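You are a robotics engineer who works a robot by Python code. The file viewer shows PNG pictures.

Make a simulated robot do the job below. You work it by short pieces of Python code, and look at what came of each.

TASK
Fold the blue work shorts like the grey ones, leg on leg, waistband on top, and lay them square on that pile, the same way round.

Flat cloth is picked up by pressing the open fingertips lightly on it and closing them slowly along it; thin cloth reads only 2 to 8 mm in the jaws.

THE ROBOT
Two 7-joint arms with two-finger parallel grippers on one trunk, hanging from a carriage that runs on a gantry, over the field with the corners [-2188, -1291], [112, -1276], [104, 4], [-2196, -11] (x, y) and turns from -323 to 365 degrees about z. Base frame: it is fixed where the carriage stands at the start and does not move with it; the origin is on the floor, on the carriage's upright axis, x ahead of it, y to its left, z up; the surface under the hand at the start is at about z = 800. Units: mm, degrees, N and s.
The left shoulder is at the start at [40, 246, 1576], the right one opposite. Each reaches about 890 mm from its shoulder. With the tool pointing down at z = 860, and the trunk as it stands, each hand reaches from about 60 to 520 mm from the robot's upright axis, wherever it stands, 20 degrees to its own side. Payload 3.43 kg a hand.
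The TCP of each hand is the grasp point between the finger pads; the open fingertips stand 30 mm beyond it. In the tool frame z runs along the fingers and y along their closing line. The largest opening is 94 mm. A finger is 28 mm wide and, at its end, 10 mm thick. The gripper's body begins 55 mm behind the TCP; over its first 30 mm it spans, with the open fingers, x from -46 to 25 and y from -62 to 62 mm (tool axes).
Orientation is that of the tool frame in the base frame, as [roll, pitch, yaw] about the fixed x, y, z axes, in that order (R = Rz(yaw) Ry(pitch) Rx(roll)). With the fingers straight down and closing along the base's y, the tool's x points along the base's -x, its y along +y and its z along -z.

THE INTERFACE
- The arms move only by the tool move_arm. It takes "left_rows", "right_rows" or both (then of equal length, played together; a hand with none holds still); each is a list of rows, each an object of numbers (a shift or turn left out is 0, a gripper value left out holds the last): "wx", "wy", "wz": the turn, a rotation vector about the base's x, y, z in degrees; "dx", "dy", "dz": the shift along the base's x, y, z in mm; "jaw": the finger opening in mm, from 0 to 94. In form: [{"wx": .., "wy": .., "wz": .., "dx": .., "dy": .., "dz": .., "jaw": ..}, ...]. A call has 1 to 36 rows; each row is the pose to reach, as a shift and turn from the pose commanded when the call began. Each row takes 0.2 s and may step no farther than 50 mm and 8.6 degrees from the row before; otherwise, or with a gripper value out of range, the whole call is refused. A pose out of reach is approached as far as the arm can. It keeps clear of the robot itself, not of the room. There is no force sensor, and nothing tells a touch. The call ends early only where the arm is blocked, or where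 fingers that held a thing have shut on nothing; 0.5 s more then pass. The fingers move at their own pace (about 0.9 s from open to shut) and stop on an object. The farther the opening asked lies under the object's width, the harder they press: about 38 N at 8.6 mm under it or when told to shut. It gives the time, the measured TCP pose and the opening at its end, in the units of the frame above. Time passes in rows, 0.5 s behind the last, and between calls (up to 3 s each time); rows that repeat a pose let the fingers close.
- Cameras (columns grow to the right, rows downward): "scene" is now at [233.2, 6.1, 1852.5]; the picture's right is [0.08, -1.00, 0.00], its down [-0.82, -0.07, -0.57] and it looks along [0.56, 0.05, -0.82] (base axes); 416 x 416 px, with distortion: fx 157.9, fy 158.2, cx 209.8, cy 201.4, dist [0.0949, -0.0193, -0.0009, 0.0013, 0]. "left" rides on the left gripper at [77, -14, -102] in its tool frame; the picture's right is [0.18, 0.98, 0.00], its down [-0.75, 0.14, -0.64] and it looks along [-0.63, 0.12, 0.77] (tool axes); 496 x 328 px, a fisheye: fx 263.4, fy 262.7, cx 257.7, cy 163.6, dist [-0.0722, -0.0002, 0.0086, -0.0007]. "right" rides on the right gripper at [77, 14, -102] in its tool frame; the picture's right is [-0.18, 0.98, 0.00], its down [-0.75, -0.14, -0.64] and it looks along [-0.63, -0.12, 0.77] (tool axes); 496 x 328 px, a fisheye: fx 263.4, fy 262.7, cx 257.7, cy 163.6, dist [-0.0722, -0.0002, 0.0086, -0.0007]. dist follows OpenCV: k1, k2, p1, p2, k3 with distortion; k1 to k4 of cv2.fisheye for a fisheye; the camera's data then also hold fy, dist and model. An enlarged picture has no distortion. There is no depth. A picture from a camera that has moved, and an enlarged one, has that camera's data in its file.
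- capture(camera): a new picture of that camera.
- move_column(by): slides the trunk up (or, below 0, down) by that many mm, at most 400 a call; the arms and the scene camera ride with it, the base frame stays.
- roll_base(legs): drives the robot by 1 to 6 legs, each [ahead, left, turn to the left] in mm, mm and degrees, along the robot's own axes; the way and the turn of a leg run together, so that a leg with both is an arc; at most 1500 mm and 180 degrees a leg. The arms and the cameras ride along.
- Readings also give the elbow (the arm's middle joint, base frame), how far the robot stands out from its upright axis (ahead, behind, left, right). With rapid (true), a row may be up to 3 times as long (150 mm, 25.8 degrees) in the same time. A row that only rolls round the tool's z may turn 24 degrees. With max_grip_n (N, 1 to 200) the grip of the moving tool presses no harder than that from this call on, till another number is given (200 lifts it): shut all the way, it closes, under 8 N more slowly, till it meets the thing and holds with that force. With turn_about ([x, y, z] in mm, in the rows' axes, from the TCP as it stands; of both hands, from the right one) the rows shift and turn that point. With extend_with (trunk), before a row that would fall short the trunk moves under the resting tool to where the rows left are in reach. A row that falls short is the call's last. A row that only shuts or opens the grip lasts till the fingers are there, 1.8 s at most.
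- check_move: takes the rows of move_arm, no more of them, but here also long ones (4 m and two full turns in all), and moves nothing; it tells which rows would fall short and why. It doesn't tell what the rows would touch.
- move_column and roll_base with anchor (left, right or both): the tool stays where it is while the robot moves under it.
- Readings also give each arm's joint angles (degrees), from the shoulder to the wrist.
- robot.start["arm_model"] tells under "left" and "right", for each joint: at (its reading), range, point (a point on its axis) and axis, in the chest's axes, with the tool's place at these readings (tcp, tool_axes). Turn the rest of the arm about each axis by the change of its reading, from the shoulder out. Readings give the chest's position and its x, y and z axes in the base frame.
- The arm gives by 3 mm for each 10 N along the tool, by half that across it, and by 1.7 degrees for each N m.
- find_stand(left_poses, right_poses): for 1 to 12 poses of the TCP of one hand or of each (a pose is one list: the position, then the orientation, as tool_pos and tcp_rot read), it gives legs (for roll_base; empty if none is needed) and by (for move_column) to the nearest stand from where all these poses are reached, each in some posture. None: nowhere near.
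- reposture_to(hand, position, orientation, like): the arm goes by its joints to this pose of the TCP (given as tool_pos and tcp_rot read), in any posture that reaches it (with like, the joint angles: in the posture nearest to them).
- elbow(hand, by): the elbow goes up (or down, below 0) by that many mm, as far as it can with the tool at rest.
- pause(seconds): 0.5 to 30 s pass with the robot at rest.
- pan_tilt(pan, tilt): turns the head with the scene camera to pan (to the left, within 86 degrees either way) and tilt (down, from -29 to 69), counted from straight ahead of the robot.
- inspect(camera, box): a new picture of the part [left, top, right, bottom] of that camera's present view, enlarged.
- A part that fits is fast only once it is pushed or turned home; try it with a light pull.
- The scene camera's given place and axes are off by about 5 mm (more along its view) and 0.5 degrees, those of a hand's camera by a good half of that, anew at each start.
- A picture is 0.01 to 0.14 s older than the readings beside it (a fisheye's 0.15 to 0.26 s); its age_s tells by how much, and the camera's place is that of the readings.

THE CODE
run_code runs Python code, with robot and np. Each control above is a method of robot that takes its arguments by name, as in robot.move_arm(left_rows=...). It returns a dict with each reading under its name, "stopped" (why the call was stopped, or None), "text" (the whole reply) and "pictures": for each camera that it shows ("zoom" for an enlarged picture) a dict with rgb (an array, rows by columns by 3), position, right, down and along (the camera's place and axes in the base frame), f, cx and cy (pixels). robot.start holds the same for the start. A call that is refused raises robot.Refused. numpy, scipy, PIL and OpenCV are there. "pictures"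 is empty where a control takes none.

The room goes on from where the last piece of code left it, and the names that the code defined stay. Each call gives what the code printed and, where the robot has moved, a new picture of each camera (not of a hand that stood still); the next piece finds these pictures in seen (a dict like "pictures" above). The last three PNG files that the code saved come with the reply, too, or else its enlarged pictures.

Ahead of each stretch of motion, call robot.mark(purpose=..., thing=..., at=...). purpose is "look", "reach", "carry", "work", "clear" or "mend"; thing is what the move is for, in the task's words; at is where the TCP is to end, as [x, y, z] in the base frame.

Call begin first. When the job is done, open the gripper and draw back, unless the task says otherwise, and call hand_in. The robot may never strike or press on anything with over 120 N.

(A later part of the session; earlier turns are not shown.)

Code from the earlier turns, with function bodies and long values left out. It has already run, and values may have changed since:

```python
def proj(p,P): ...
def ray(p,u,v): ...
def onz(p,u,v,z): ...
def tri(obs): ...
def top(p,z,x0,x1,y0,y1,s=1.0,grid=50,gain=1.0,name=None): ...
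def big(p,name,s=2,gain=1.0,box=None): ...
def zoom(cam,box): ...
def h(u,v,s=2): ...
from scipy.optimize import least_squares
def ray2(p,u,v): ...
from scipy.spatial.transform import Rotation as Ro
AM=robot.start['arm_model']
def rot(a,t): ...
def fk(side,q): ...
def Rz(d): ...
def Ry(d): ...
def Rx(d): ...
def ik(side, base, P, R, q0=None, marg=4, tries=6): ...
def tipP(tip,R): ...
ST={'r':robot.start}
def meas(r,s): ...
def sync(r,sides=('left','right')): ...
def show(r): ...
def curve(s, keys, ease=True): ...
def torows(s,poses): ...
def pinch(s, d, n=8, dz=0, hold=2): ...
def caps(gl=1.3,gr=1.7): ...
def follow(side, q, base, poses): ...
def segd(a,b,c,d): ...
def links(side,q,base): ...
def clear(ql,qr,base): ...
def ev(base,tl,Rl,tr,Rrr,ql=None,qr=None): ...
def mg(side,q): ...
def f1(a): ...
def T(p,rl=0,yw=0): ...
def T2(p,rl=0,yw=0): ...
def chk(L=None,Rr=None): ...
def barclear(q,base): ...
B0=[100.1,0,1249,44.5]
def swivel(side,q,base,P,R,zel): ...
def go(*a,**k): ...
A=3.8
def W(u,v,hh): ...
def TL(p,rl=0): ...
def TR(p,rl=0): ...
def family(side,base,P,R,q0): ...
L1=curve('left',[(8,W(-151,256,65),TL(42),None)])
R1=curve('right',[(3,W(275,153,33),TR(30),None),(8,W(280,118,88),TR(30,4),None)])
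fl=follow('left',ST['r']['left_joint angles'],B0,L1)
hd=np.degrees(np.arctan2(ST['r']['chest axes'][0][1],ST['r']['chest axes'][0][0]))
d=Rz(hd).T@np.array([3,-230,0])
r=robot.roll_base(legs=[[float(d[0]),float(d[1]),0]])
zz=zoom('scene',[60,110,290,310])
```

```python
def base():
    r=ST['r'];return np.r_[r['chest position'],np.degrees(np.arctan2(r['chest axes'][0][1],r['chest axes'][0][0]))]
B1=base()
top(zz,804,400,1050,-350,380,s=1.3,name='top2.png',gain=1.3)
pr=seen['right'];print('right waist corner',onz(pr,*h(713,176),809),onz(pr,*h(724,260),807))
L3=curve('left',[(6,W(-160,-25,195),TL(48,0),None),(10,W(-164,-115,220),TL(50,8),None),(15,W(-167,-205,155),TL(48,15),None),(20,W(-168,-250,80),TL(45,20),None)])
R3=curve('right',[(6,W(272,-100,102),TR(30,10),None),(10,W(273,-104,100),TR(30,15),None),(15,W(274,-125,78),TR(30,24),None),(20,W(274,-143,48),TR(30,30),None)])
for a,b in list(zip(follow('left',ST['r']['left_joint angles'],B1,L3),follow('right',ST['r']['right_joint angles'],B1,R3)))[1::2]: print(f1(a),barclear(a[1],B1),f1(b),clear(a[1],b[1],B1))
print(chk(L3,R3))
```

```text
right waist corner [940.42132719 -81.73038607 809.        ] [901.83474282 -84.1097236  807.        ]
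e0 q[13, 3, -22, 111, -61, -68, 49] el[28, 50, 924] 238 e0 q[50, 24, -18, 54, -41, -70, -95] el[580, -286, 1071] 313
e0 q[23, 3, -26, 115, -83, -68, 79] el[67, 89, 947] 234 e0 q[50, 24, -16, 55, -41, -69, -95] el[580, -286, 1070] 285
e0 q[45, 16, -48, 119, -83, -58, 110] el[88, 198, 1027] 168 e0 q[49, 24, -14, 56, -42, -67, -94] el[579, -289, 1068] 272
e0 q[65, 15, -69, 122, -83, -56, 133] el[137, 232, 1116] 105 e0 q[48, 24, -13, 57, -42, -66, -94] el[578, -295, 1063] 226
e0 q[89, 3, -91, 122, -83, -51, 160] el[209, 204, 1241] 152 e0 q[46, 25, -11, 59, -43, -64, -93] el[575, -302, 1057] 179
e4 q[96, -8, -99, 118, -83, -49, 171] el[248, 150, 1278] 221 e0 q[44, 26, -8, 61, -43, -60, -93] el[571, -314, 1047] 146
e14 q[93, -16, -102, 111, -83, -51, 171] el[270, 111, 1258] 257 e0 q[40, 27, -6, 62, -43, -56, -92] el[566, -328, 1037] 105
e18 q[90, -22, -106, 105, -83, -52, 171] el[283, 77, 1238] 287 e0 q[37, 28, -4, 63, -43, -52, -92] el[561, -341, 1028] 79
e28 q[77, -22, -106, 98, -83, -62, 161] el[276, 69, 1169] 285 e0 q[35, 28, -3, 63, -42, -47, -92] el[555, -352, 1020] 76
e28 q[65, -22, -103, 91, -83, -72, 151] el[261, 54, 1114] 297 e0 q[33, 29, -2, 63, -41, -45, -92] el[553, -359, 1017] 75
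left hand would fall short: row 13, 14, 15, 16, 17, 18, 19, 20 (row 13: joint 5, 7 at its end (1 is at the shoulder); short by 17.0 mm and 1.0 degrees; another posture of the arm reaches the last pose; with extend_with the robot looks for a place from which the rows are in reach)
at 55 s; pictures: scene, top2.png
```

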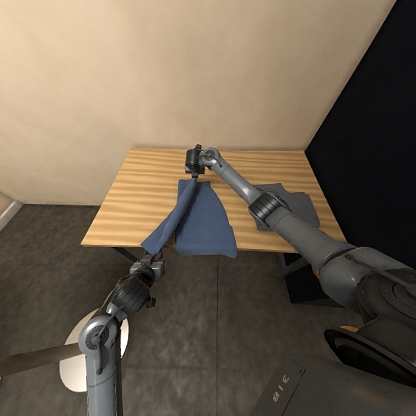

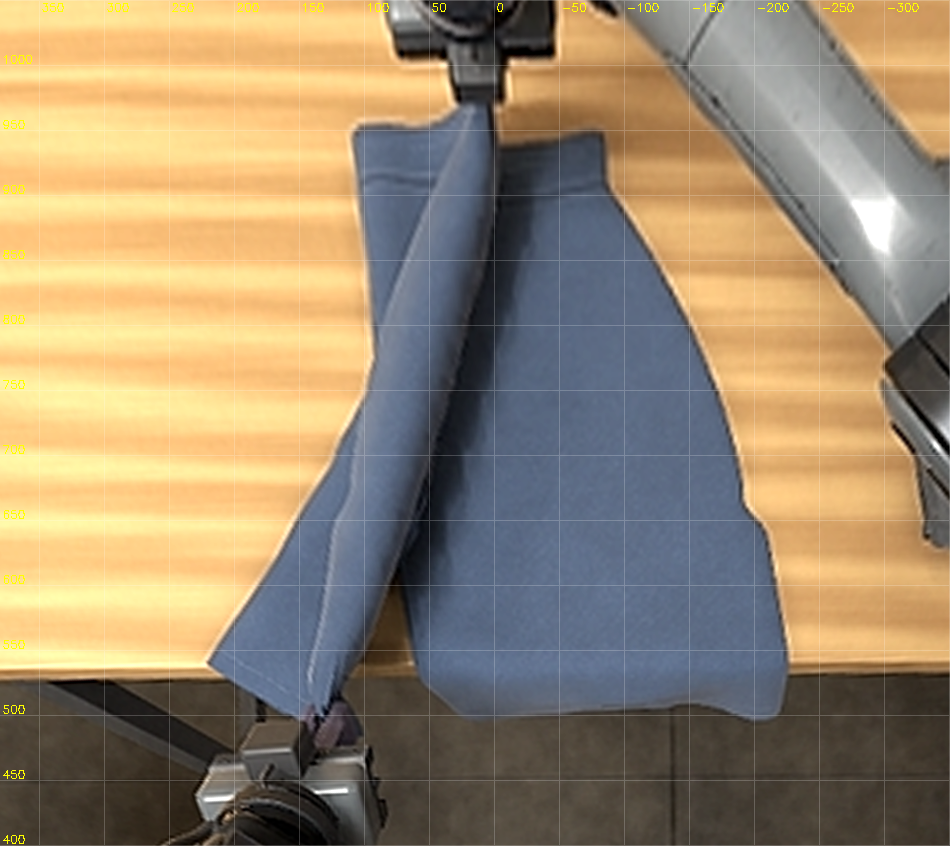

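```python
def TLy(p,rl,yw): return T(p,rl,A+yw)
for (p,rl,yw) in [(45,-10,0),(55,-10,0),(55,0,0),(45,0,10),(60,0,10),(60,-20,0)]:
    L3=curve('left',[(6,W(-160,-25,185),TLy(p,rl,yw),None),(10,W(-164,-115,205),TLy(p,rl,yw),None),(15,W(-167,-205,150),TLy(p-3,rl,yw*.7),None),(20,W(-168,-250,80),TLy(p-8,rl/2,yw*.3),None)])
    print('==',p,rl,yw,chk(L3,R3)[:150])
    for a,b in list(zip(follow('left',ST['r']['left_joint angles'],B1,L3),follow('right',ST['r']['right_joint angles'],B1,R3)))[3::4]: print('   ',f1(a),barclear(a[1],B1),clear(a[1],b[1],B1))
```

```text
== 45 -10 0 every row is in reach
    e0 q[28, 9, -29, 113, -83, -58, 90] el[62, 129, 963] 211 297
    e0 q[50, 15, -52, 119, -83, -50, 123] el[106, 205, 1047] 150 244
    e0 q[60, 6, -69, 118, -83, -54, 142] el[169, 189, 1089] 155 172
    e0 q[56, -2, -78, 111, -77, -60, 140] el[189, 146, 1066] 208 130
    e0 q[55, -8, -85, 101, -73, -63, 137] el[205, 111, 1058] 242 117
== 55 -10 0 every row is in reach
    e0 q[11, 0, -18, 117, -66, -63, 58] el[33, 35, 922] 232 301
    e0 q[11, -5, -24, 124, -70, -70, 67] el[56, 7, 924] 276 243
    e0 q[24, 7, -55, 125, -40, -74, 72] el[54, 94, 945] 299 170
    e0 q[38, 9, -80, 118, -19, -73, 78] el[97, 140, 986] 241 144
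    e0 q[42, 4, -91, 110, -14, -74, 79] el[128, 127, 996] 245 134
== 55 0 0 every row is in reach
    e0 q[12, 5, -25, 119, -53, -66, 48] el[15, 54, 922] 248 297
    e0 q[15, 4, -36, 126, -47, -74, 53] el[34, 55, 927] 298 235
    e0 q[32, 9, -65, 125, -31, -80, 69] el[78, 129, 970] 262 160
    e0 q[44, 6, -85, 117, -22, -80, 80] el[127, 143, 1006] 225 134
    e0 q[45, 1, -93, 109, -19, -78, 83] el[146, 124, 1007] 243 124
== 45 0 10 every row is in reach
    e0 q[11, -6, -22, 117, -58, -82, 50] el[57, 9, 924] 271 281
    e0 q[13, -11, -33, 121, -55, -95, 56] el[85, -16, 933] 336 214
    e0 q[18, -10, -50, 118, -54, -99, 72] el[101, 0, 941] 358 141
    e0 q[24, -8, -63, 110, -53, -94, 84] el[114, 25, 950] 341 106
    e0 q[28, -7, -71, 103, -50, -87, 88] el[126, 39, 959] 329 101
== 60 0 10 every row is in reach
    e0 q[17, 19, -45, 122, -16, -66, 40] el[-21, 117, 940] 276 293
    e0 q[43, 22, -81, 127, 19, -76, 43] el[50, 204, 1015] 177 216
    e0 q[61, 10, -102, 124, 24, -86, 61] el[149, 200, 1080] 145 153
    e0 q[58, 2, -108, 116, 23, -85, 65] el[175, 160, 1063] 191 130
    e0 q[51, -1, -108, 108, 19, -79, 64] el[165, 131, 1028] 231 125
== 60 -20 0 every row is in reach
    e0 q[9, 2, -16, 117, -63, -55, 59] el[16, 32, 918] 222 313
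    e0 q[5, -3, -22, 125, -58, -60, 61] el[23, -6, 915] 274 254
    e0 q[8, 6, -50, 127, -16, -64, 46] el[-2, 31, 915] 354 183
    e0 q[16, 9, -72, 120, 11, -62, 37] el[16, 61, 924] 331 153
    e0 q[25, 5, -88, 110, 28, -65, 31] el[62, 75, 940] 314 141
at 55 s; pictures: scene
```

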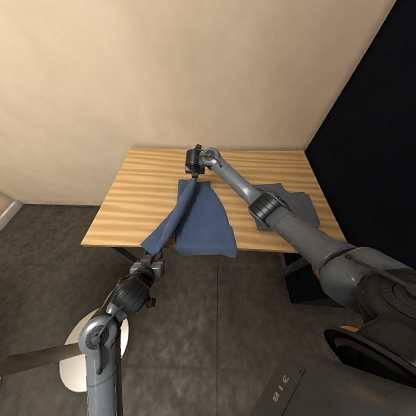

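```python
O=np.array([642,92.5,803.]);A=4.85;U=Rz(A)[:,0];V=Rz(A)[:,1]
robot.mark(purpose='work',thing='left leg of the blue work shorts, folded onto the right leg',at=[905,-45,860])
L3=curve('left',[(6,W(-160,-25,185),TL(55),None),(10,W(-164,-115,205),TL(55),None),(15,W(-167,-205,150),TL(52),None),(21,W(-168,-254,65),TL(45),None)])
R3=curve('right',[(6,W(270,-104,100),TR(30,10),None),(10,W(272,-106,98),TR(30,15),None),(15,W(273,-125,78),TR(30,24),None),(21,W(274,-145,42),TR(30,30),None)])
r=go(L3,R3)
caps()
zz=zoom('scene',[110,130,290,290]);big(zz,'c.png',2,1.3)
```

```text
left rows 21 max step [28.6  3.1]
   right rows 21 max step [9.6 2. ]
t 59.8 stopped None | base [103.0, -225.8, 44.7] chest [103.0, -229.7, 1248.4]
  left [475.6, -177.4, 889.2] [179.9, 44.9, -175.1] tip [ 496.7 -175.5  867.9] w 7.2 err [ 0.7 -0.8 -0. ] elb [140.0, 109.0, 994.0] q [ 41.   0. -92. 105. -13. -78.  76.]
  right [913.5, -44.3, 867.6] [-146.5, -25.4, -10.9] tip [927.2 -30.1 845. ] w 6.5 err [ 0.1 -1.3  0.1] elb [558.0, -354.0, 1023.0] q [ 35.  29.  -5.  60. -41. -42. -93.]
at 60 s; pictures: scene, right, left, a.png, b.png, c.png
```

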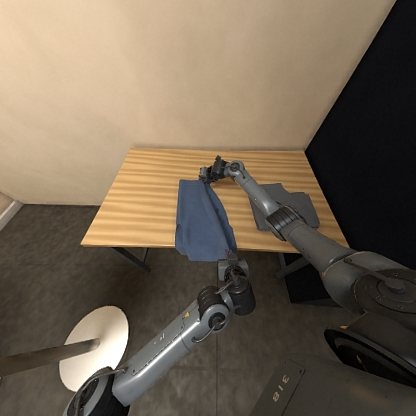

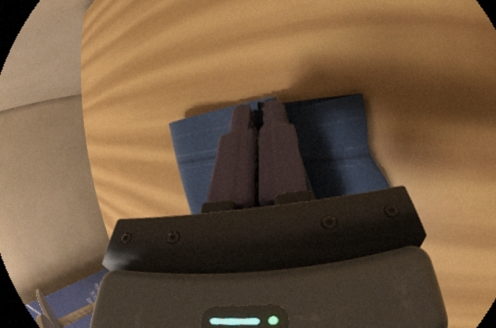

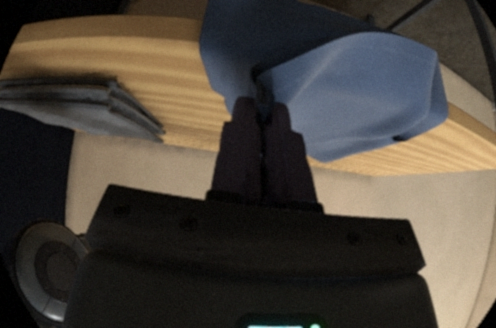

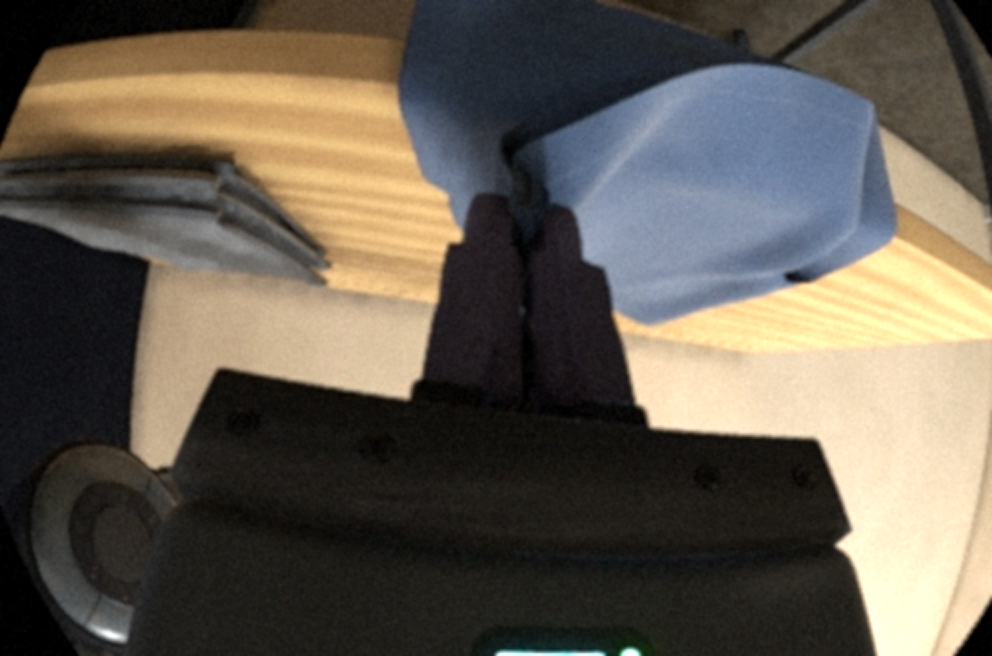

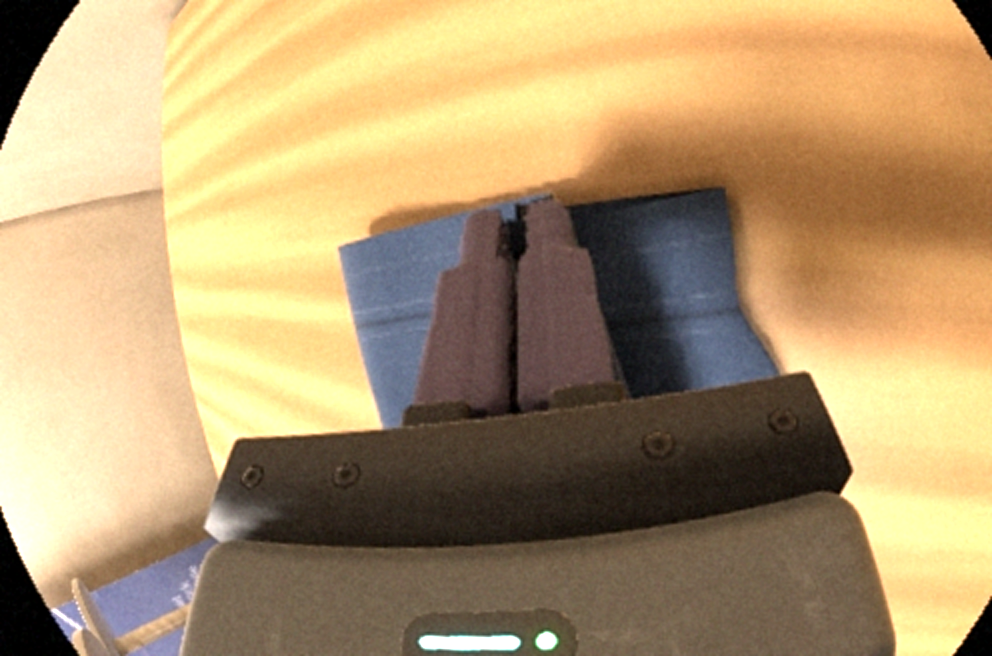

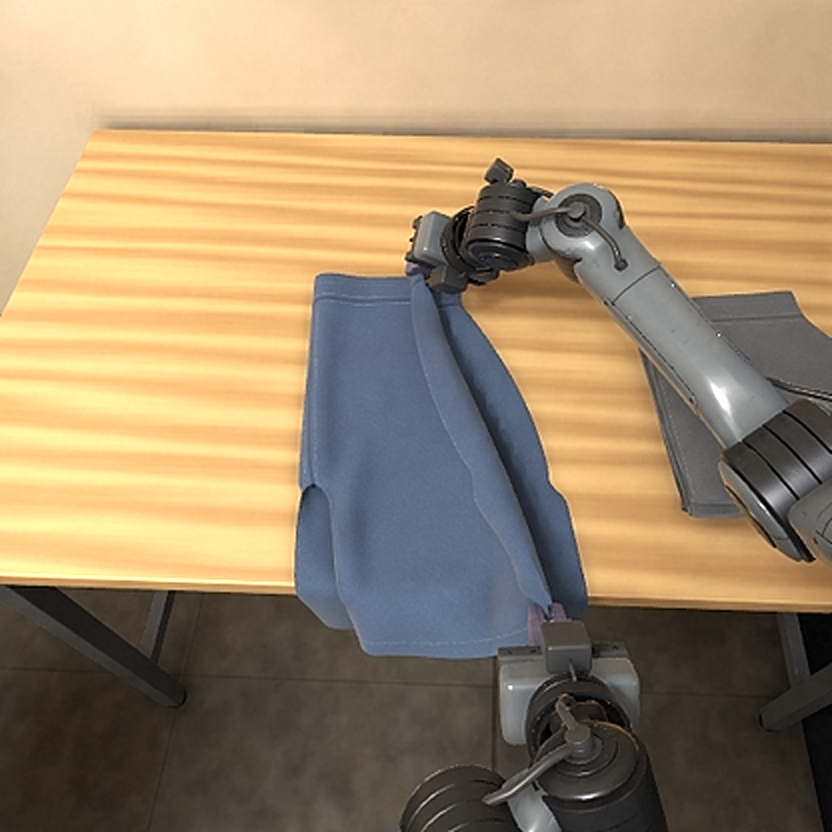

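```python
top(zz,806,420,1000,-300,220,s=1.7,name='top2.png',gain=1.4)
pr=seen['right'];print('right waist corner',onz(pr,*h(724,187),809),'crest',onz(pr,*h(339,245),818))
big(zoom('scene',[160,170,250,270]),'c.png',2,1.5)
big(zoom('left',[230,0,470,200]),'a.png',2,1.3)
```

```text
right waist corner [940.91137686 -83.15661105 809.        ] crest [930.31395085  97.12942129 818.        ]
at 60 s; pictures: top2.png, c.png, a.png
```

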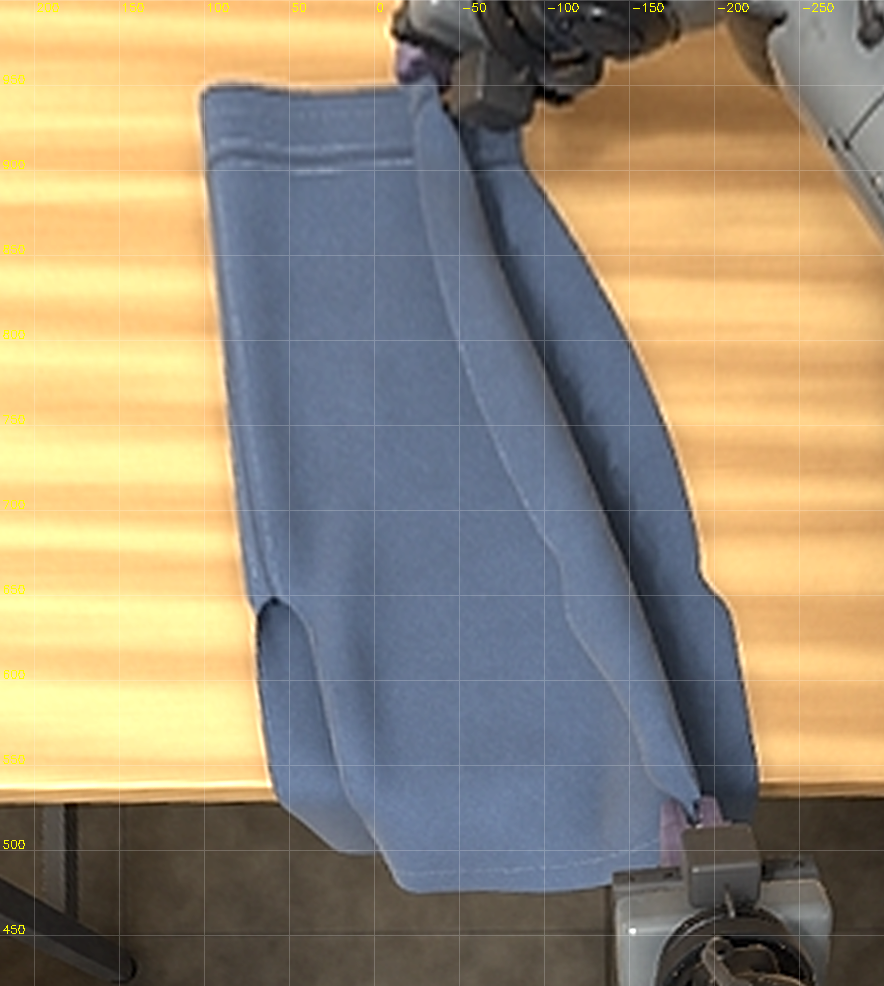

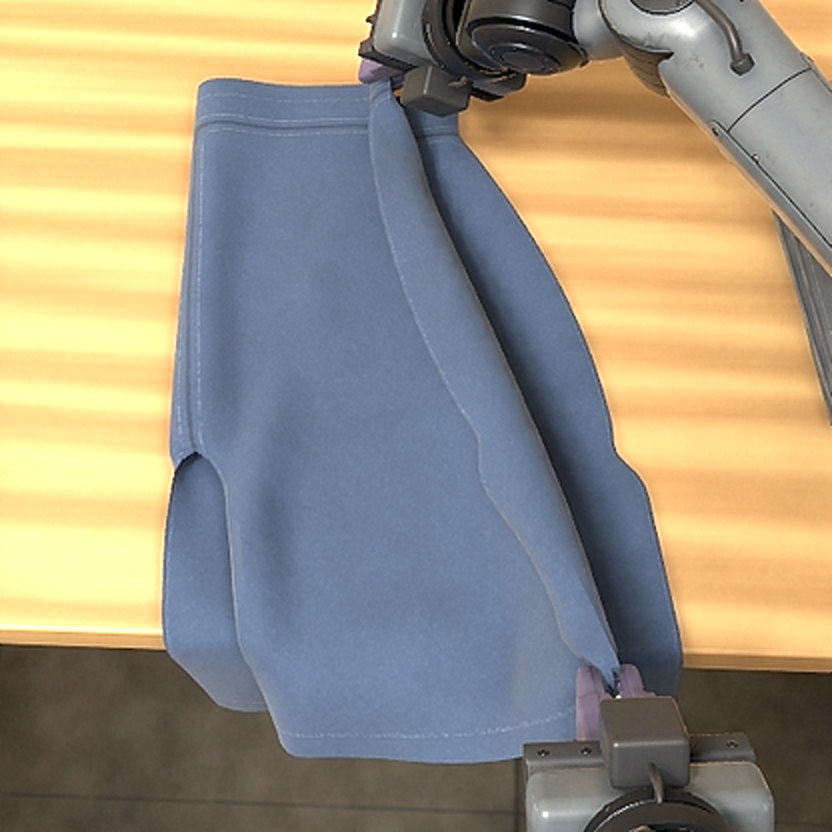

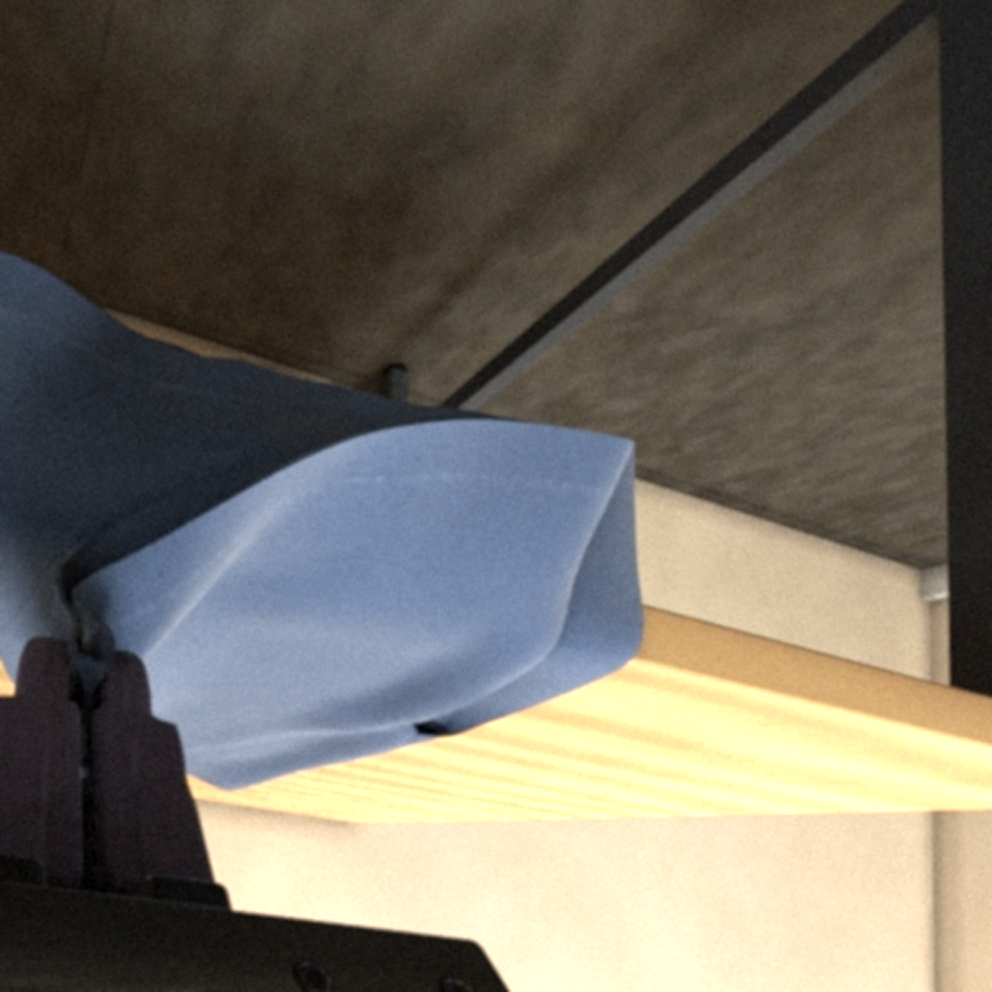

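```python
robot.mark(purpose='mend',thing='left leg of the blue work shorts, laid 40 mm too far',at=[452,85,1070])
L4=curve('left',[(5,W(-167,-175,125),TL(52),None),(10,W(-165,-70,205),TL(57),None),(15,W(-164,12,248),TL(60,-5),None)])
R4=curve('right',[(5,W(273,-105,72),TR(30,24),None),(10,W(273,-45,120),TR(30,18),None),(15,W(273,2,146),TR(30,14),None)])
for a,b in list(zip(follow('left',ST['r']['left_joint angles'],B1,L4),follow('right',ST['r']['right_joint angles'],B1,R4)))[2::3]: print(f1(a),barclear(a[1],B1),f1(b),clear(a[1],b[1],B1))
print(chk(L4,R4))
Rl=TL(60,-5);print([barclear(q,B1) for q in family('left',B1,tipP(W(-164,12,248),Rl),Rl,ST['r']['left_joint angles'])])
```

```text
e0 q[45, 6, -90, 112, -13, -77, 76] el[126, 146, 1007] 223 e0 q[38, 28, -7, 59, -40, -47, -93] el[563, -336, 1031] 142
e0 q[44, 15, -82, 121, -17, -75, 74] el[88, 181, 1011] 193 e0 q[45, 25, -11, 57, -40, -54, -93] el[571, -306, 1049] 169
e0 q[31, 16, -56, 126, -38, -72, 70] el[42, 153, 971] 241 e0 q[52, 21, -15, 51, -38, -59, -94] el[578, -268, 1077] 195
e0 q[26, 12, -35, 127, -65, -65, 81] el[44, 132, 959] 238 e0 q[60, 17, -19, 42, -34, -62, -97] el[579, -231, 1110] 223
e0 q[29, 14, -28, 126, -72, -57, 87] el[42, 154, 972] 200 e0 q[65, 14, -22, 34, -30, -62, -100] el[575, -204, 1136] 240
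every row is in reach
[207, 193, 121, 55, 86, 177]
at 60 s; pictures: scene
```

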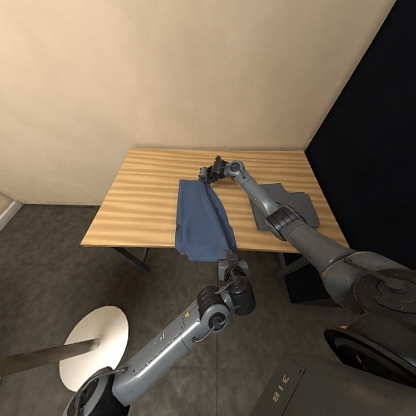

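```python
r=go(L4,R4)
caps()
zz=zoom('scene',[110,120,290,280]);big(zz,'c.png',2,1.3)
```

```text
left rows 15 max step [28.2  1.8]
   right rows 15 max step [17.4  1.6]
t 63.3 stopped None | base [103.0, -225.8, 44.7] chest [102.8, -229.5, 1248.7]
  left [451.8, 89.4, 1066.0] [-170.3, 59.6, -166.6] tip [ 477.8   90.4 1051. ] w 7.2 err [ 0.2 -0.3  0.1] elb [40.0, 160.0, 976.0] q [ 30.  16. -29. 126. -71. -57.  88.]
  right [898.4, 109.6, 974.9] [-163.7, -28.6, -3.0] tip [912.6 117.3 949.6] w 6.5 err [-1.  -0.4  0.7] elb [576.0, -206.0, 1138.0] q [ 66.  14. -22.  34. -32. -61. -99.]
at 66 s; pictures: scene, right, left, a.png, b.png, c.png
```

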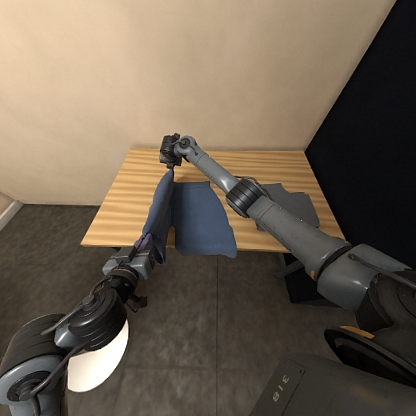

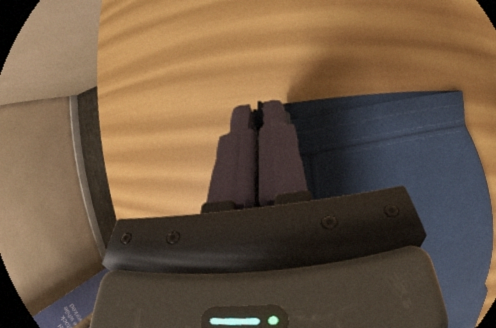

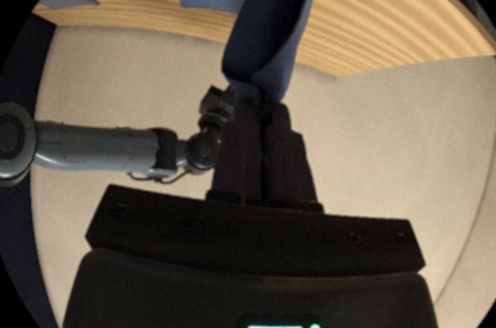

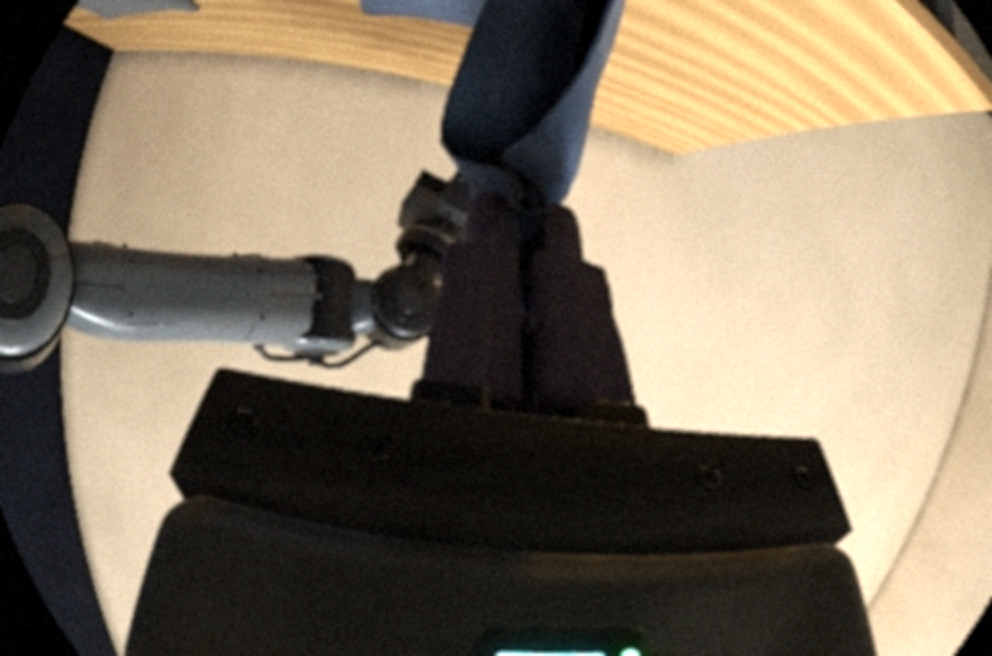

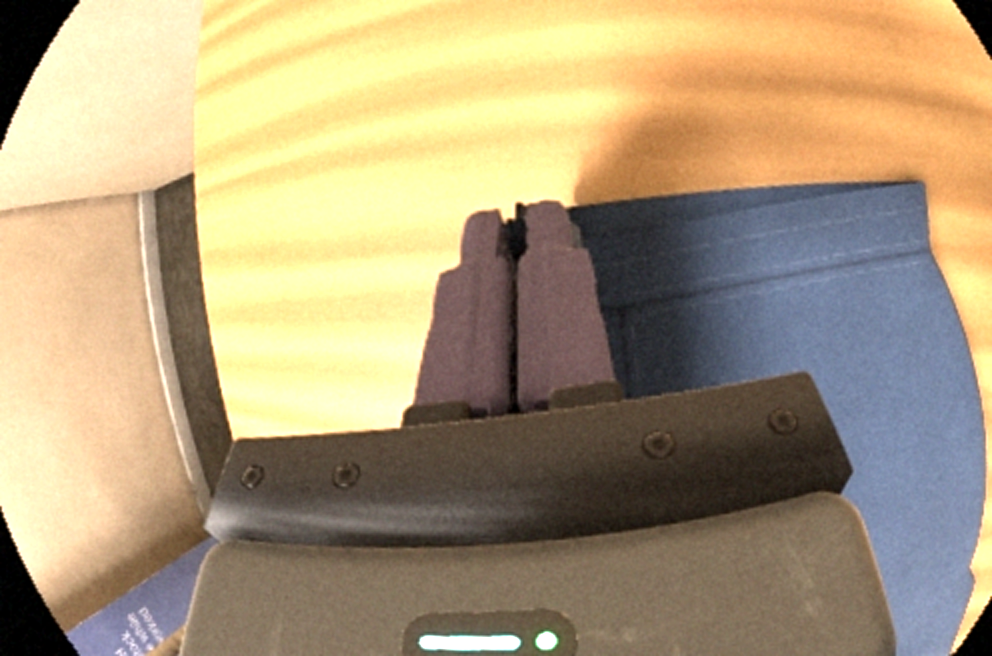

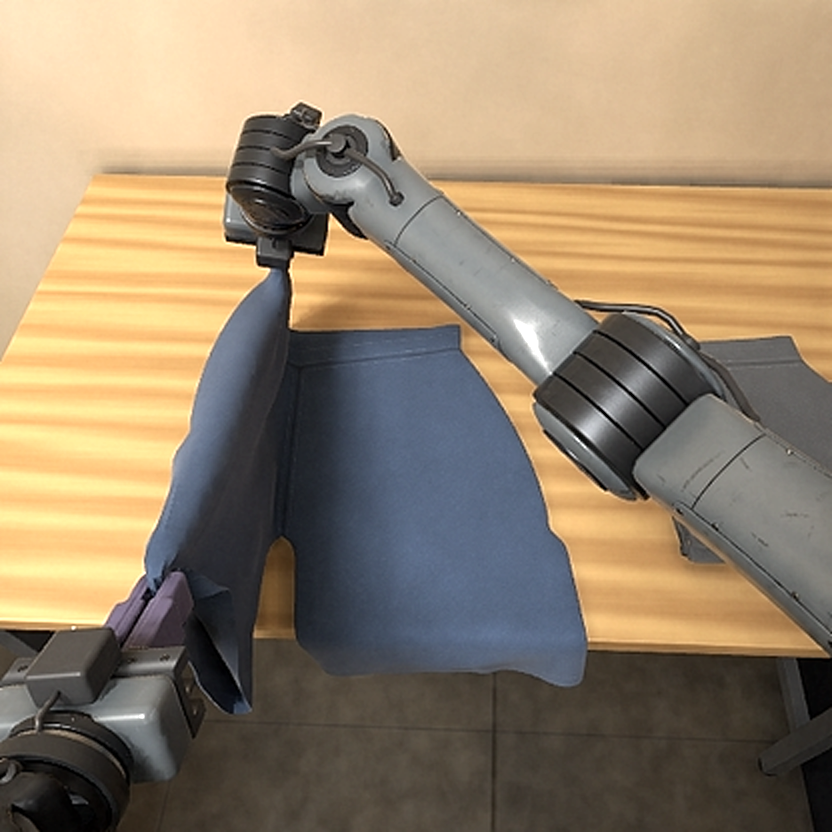

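```python
top(zz,805,420,1000,-300,220,s=1.7,name='top2.png',gain=1.5)
pr=seen['right'];print('right waist corner',onz(pr,*h(924,182),809),onz(pr,*h(929,252),807),'centre',onz(pr,*h(623,308),807))
for n,(u,v,z) in dict(WC=(301,366,807),crotch=(281,537,810),Rw=(459,325,809),Rwb=(461,350,807),notch=(549,529,805),edgeR=(587,635,805),innerR=(296,632,806),innerR2=(295,570,806)).items(): print(n,onz(zz,*h(u,v),z).round(1))
```

```text
right waist corner [940.70114886 -80.57439116 809.        ] [900.17207942 -83.1368235  807.        ] centre [867.82228027 108.44695785 807.        ]
WC [868.5 107.9 807. ]
crotch [635.1  89.7 810. ]
Rw [943.1 -84.  809. ]
Rwb [903.  -88.3 807. ]
notch [ 659.4 -192.8  805. ]
edgeR [ 545.7 -227.2  805. ]
innerR [535.8  57.7 806. ]
innerR2 [600.5  69.7 806. ]
at 66 s; pictures: top2.png
```

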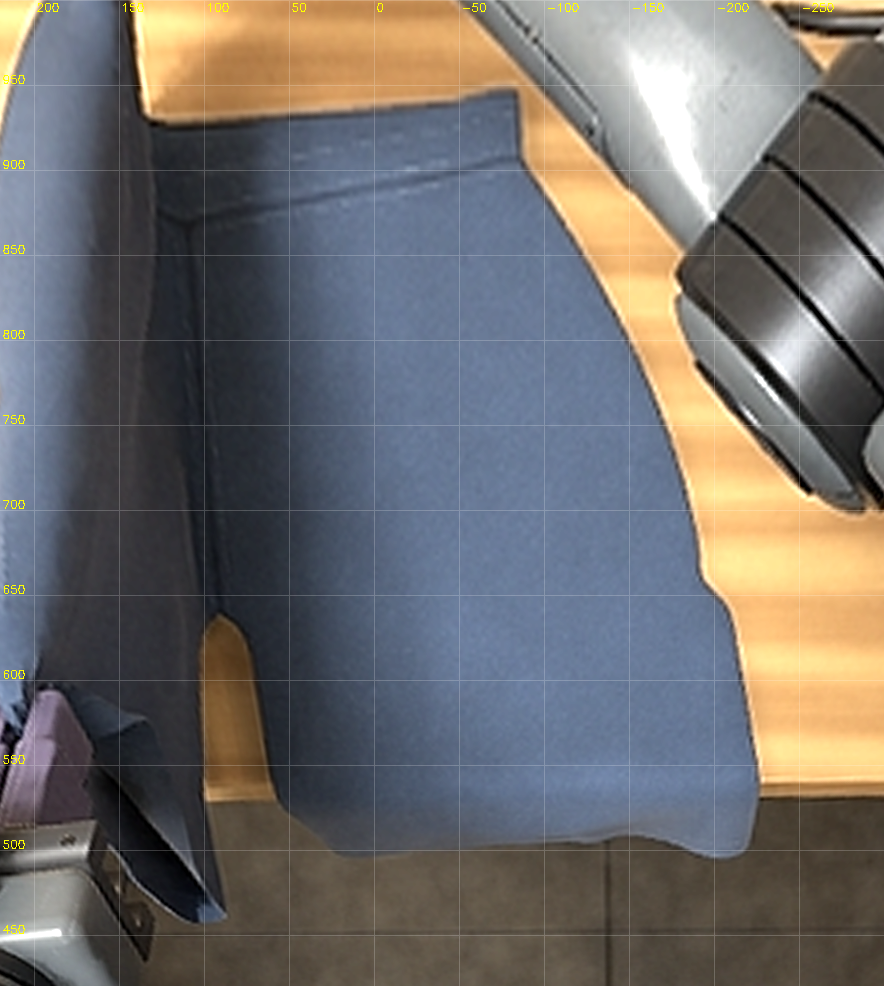

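```python
O=np.array([643.7,90.7,803.]);A=4.5;U=Rz(A)[:,0];V=Rz(A)[:,1]
robot.mark(purpose='work',thing='left leg of the blue work shorts, folded onto the right leg',at=[914,-52,843])
L5=curve('left',[(4,W(-165,-48,238),TL(58,-3),None),(7,W(-166,-92,190),TL(55),None),(10,W(-167,-137,140),TL(50),None),(13,W(-168,-187,92),TL(44),None),(16,W(-169,-229,50),TL(38),None),(19,W(-169,-252,22),TL(33),None),(22,W(-169,-259,10),TL(30),None)])
R5=curve('right',[(4,W(273,-28,138),TR(30,17),None),(7,W(273,-55,112),TR(30,20),None),(10,W(273,-80,87),TR(30,23),None),(13,W(273,-105,62),TR(30,26),None),(16,W(273,-128,40),TR(30,29),None),(19,W(273,-143,26),TR(30,30),None),(22,W(273,-149,20),TR(30,30),None)])
for a,b in list(zip(follow('left',ST['r']['left_joint angles'],B1,L5),follow('right',ST['r']['right_joint angles'],B1,R5)))[3::3]: print(f1(a),barclear(a[1],B1),f1(b),clear(a[1],b[1],B1))
r=go(L5,R5)
zz=zoom('scene',[140,150,270,280]);big(zz,'c.png',2,1.4)
top(zz,808,420,1000,-300,220,s=1.7,name='top2.png',gain=1.5)
big(robot.capture(camera='right')['pictures']['right'],'b.png',2,1.7)
```

```text
e0 q[31, 9, -37, 127, -76, -67, 94] el[72, 136, 972] 239 e0 q[58, 18, -17, 46, -36, -62, -96] el[580, -241, 1102] 212
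e0 q[36, 15, -57, 125, -52, -71, 86] el[63, 167, 988] 219 e0 q[52, 21, -14, 52, -38, -59, -94] el[577, -271, 1075] 190
e0 q[39, 13, -69, 119, -43, -74, 86] el[82, 161, 992] 217 e0 q[46, 24, -11, 55, -39, -54, -94] el[572, -297, 1054] 180
e0 q[37, 6, -75, 112, -41, -77, 86] el[105, 126, 981] 254 e0 q[41, 26, -8, 58, -39, -49, -94] el[564, -321, 1036] 152
e0 q[34, -1, -77, 103, -41, -78, 86] el[121, 86, 971] 292 e0 q[37, 28, -6, 59, -39, -44, -94] el[558, -342, 1024] 127
e0 q[31, -5, -76, 96, -42, -79, 85] el[128, 55, 965] 315 e0 q[34, 29, -5, 59, -38, -41, -94] el[554, -353, 1019] 116
e0 q[28, -8, -74, 92, -44, -80, 83] el[129, 37, 961] 333 e0 q[34, 29, -5, 58, -38, -40, -95] el[553, -357, 1017] 105
   left rows 22 max step [23.5  2. ]
   right rows 22 max step [13.9  1.1]
t 70.4 stopped None | base [103.0, -225.7, 44.7] chest [103.0, -229.5, 1249.0]
  left [480.4, -182.5, 838.8] [180.0, 30.1, -175.6] tip [ 495.4 -181.3  812.8] w 7.2 err [-0.2 -0.6 -0.2] elb [126.0, 37.0, 959.0] q [ 28.  -7. -74.  92. -41. -80.  80.]
  right [913.1, -50.8, 845.4] [-146.6, -25.7, -11.4] tip [927.  -36.8 822.8] w 6.5 err [-0.5 -0.3 -0.1] elb [554.0, -358.0, 1019.0] q [ 34.  29.  -6.  58. -38. -40. -94.]
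at 71 s; pictures: scene, right, left, c.png, top2.png, b.png
```

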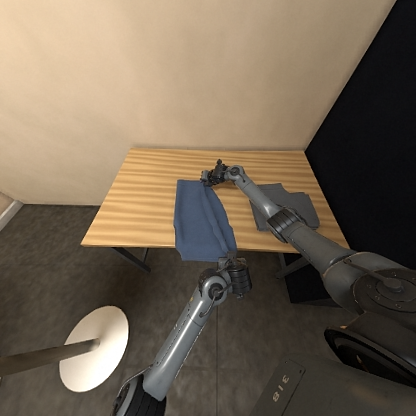

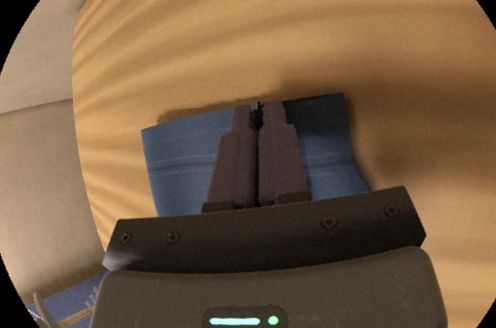

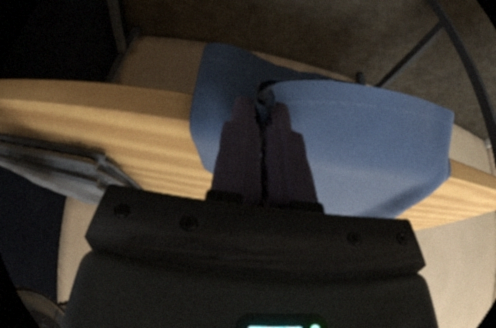

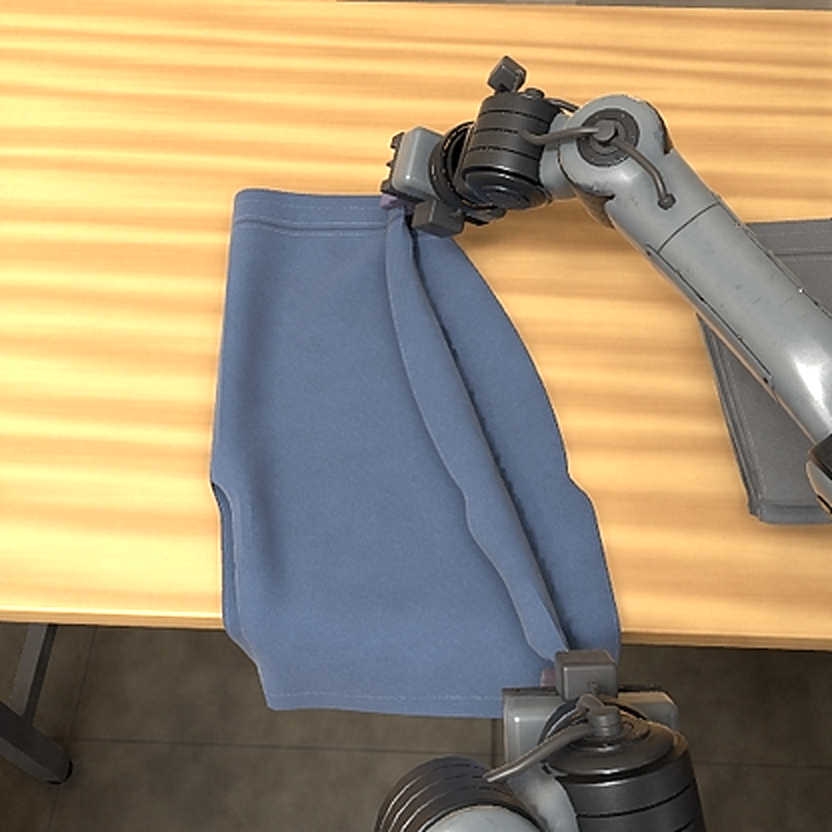

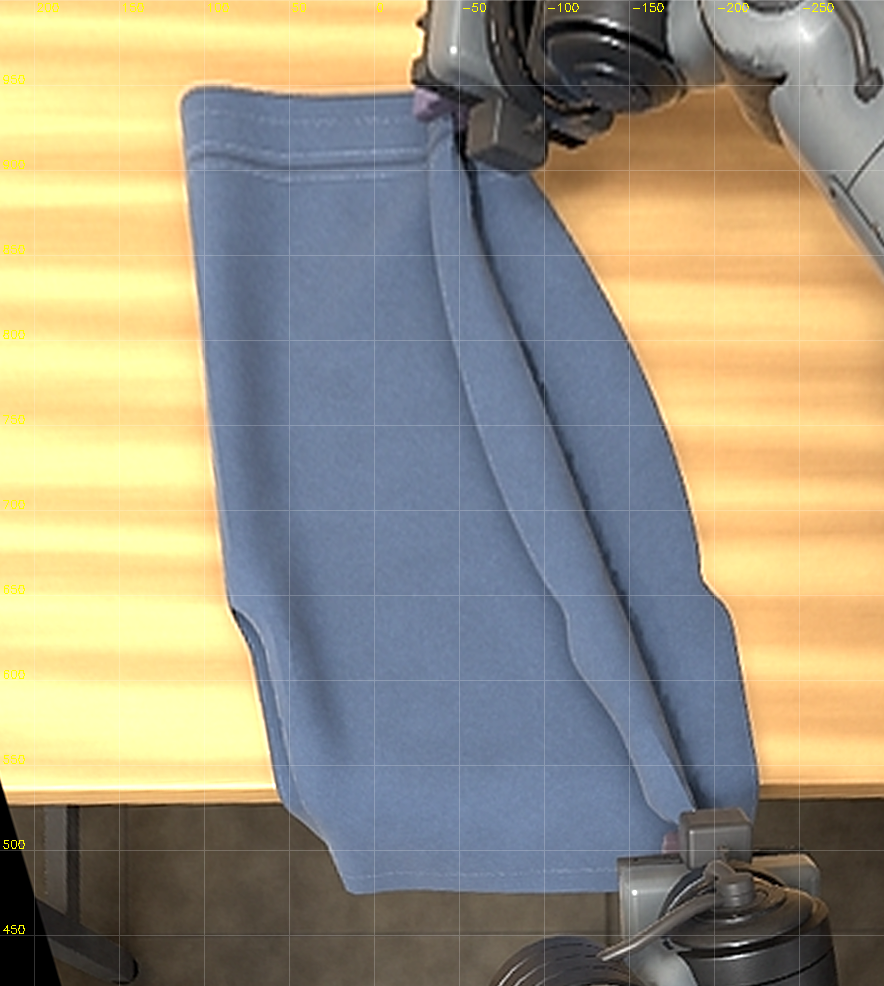

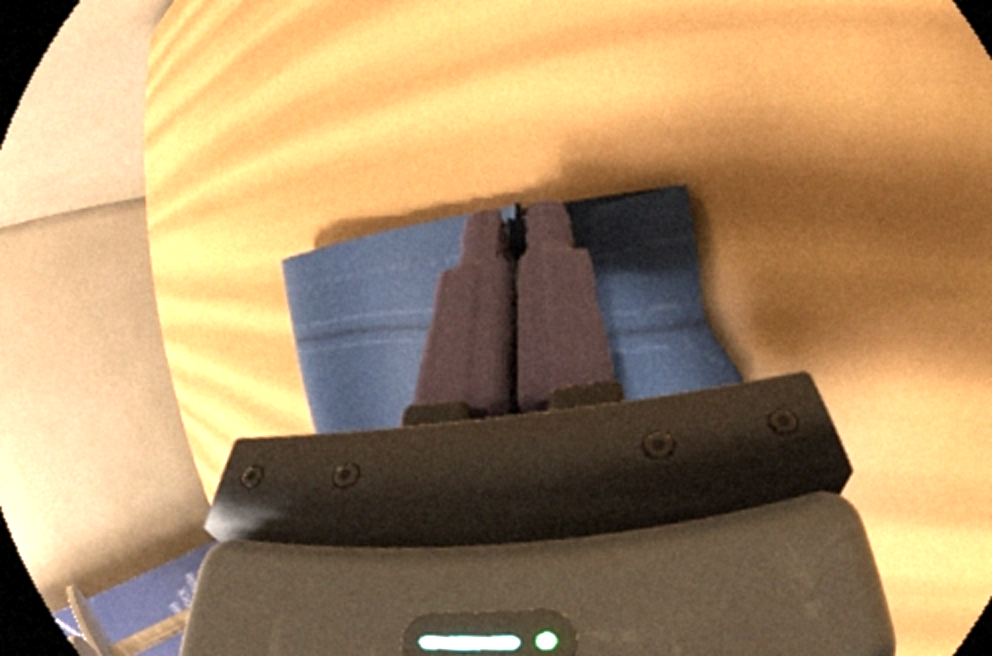

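```python
robot.mark(purpose='clear',thing='waist corner of the blue work shorts',at=[890,-110,900])
R6=curve('right',[(2,W(273,-155,22),TR(30,24),22),(6,W(273,-182,22),TR(30,3),70),(8,W(273,-192,27),TR(30,0),70),(12,W(265,-215,75),TR(28,0),70)])
r=go(None,R6)
zz=zoom('scene',[140,150,270,280]);big(zz,'c.png',2,1.4)
big(robot.capture(camera='right')['pictures']['right'],'b.png',2,1.7)
```

```text
right rows 12 max step [18.3  6.3]
t 74.0 stopped None | base [103.0, -225.8, 44.7] chest [102.9, -229.5, 1248.2]
  left [480.3, -182.4, 838.8] [180.0, 30.2, -175.6] tip [ 495.3 -181.2  812.9] w 7.2 err [-0.3 -0.5 -0.2] elb [126.0, 36.0, 958.0] q [ 28.  -7. -74.  92. -41. -80.  80.]
  right [910.4, -104.3, 904.3] [-179.8, -28.0, 4.3] tip [ 924.4 -103.1  877.8] w 69.5 err [-0.3 -0.3 -0.2] elb [576.0, -342.0, 1047.0] q [ 41.  30.  -7.  63. -52. -74. -95.]
at 74 s; pictures: scene, right, c.png, b.png
```

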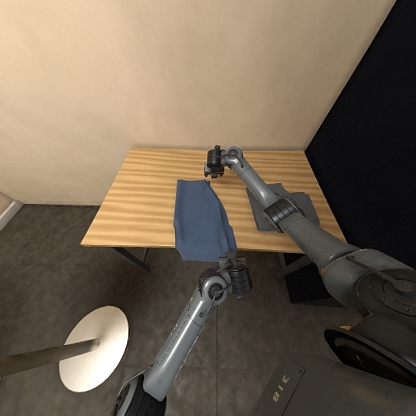

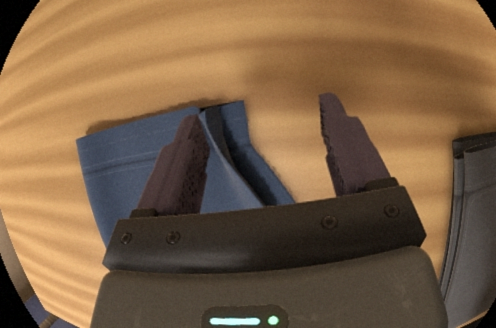

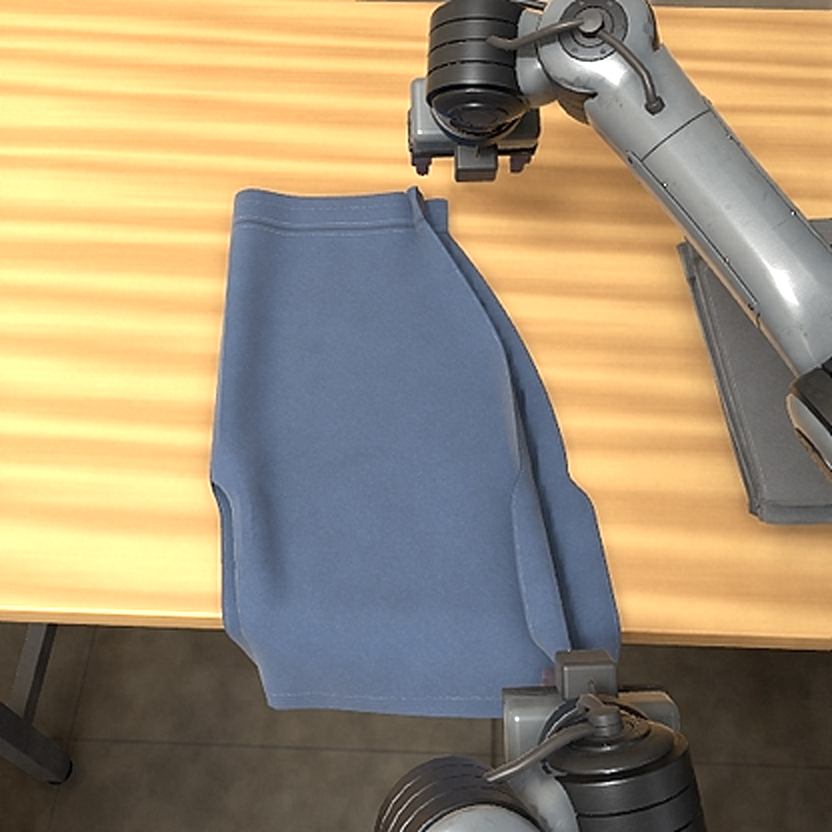

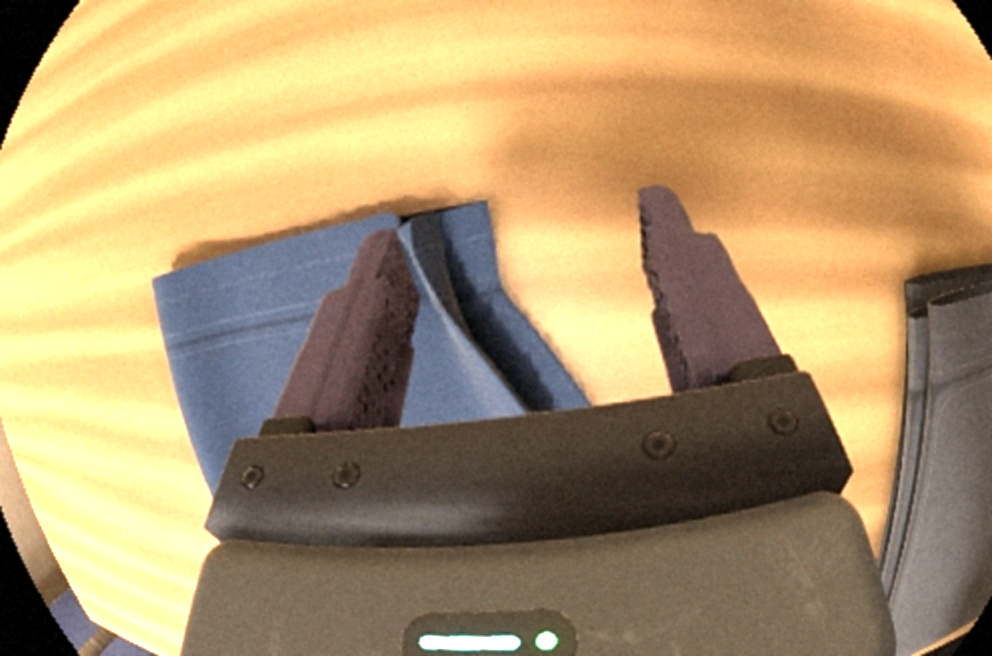

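```python
robot.mark(purpose='clear',thing='hem corner of the blue work shorts',at=[455,-225,915])
L6=curve('left',[(2,W(-169,-267,11),TL(30),22),(6,W(-168,-292,13),TL(30),70),(9,W(-168,-318,20),TL(30),70),(13,W(-185,-312,85),TL(30),70)])
for a in follow('left',ST['r']['left_joint angles'],B1,L6)[2::3]: print(f1(a),clear(a[1],ST['r']['right_joint angles'],B1))
r=go(L6,None)
zz=zoom('scene',[140,150,270,280]);big(zz,'c.png',2,1.4)
top(zz,808,420,1000,-300,220,s=1.7,name='top2.png',gain=1.5)
big(robot.capture(camera='left')['pictures']['left'],'b.png',2,1.4)
```

```text
e0 q[28, -9, -75, 91, -40, -80, 81] el[131, 29, 960] 104
e0 q[28, -11, -77, 89, -39, -81, 81] el[141, 18, 964] 92
e0 q[28, -15, -79, 87, -37, -82, 82] el[150, 1, 969] 64
e0 q[21, -16, -71, 96, -42, -93, 76] el[131, -29, 955] 47
   left rows 13 max step [22.9  0. ]
CHECK left hand would fall short: row 11, 12, 13 (row 11: the arm would meet the robot's body; short by 23.0 mm and 0.0 degrees; the last pose is in reach with the trunk moved by 100.0 mm; with extend_with the robot looks for a place from which the rows are in reach)
Traceback (most recent call last):
  File "code47", line 5, in <module>
    r=go(L6,None)
  File "code30", line 5, in go
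    if r is None: raise SystemExit('not moved')
                  ^^^^^^^^^^^^^^^^^^^^^^^^^^^^^
SystemExit: not moved
at 74 s; pictures: scene
```

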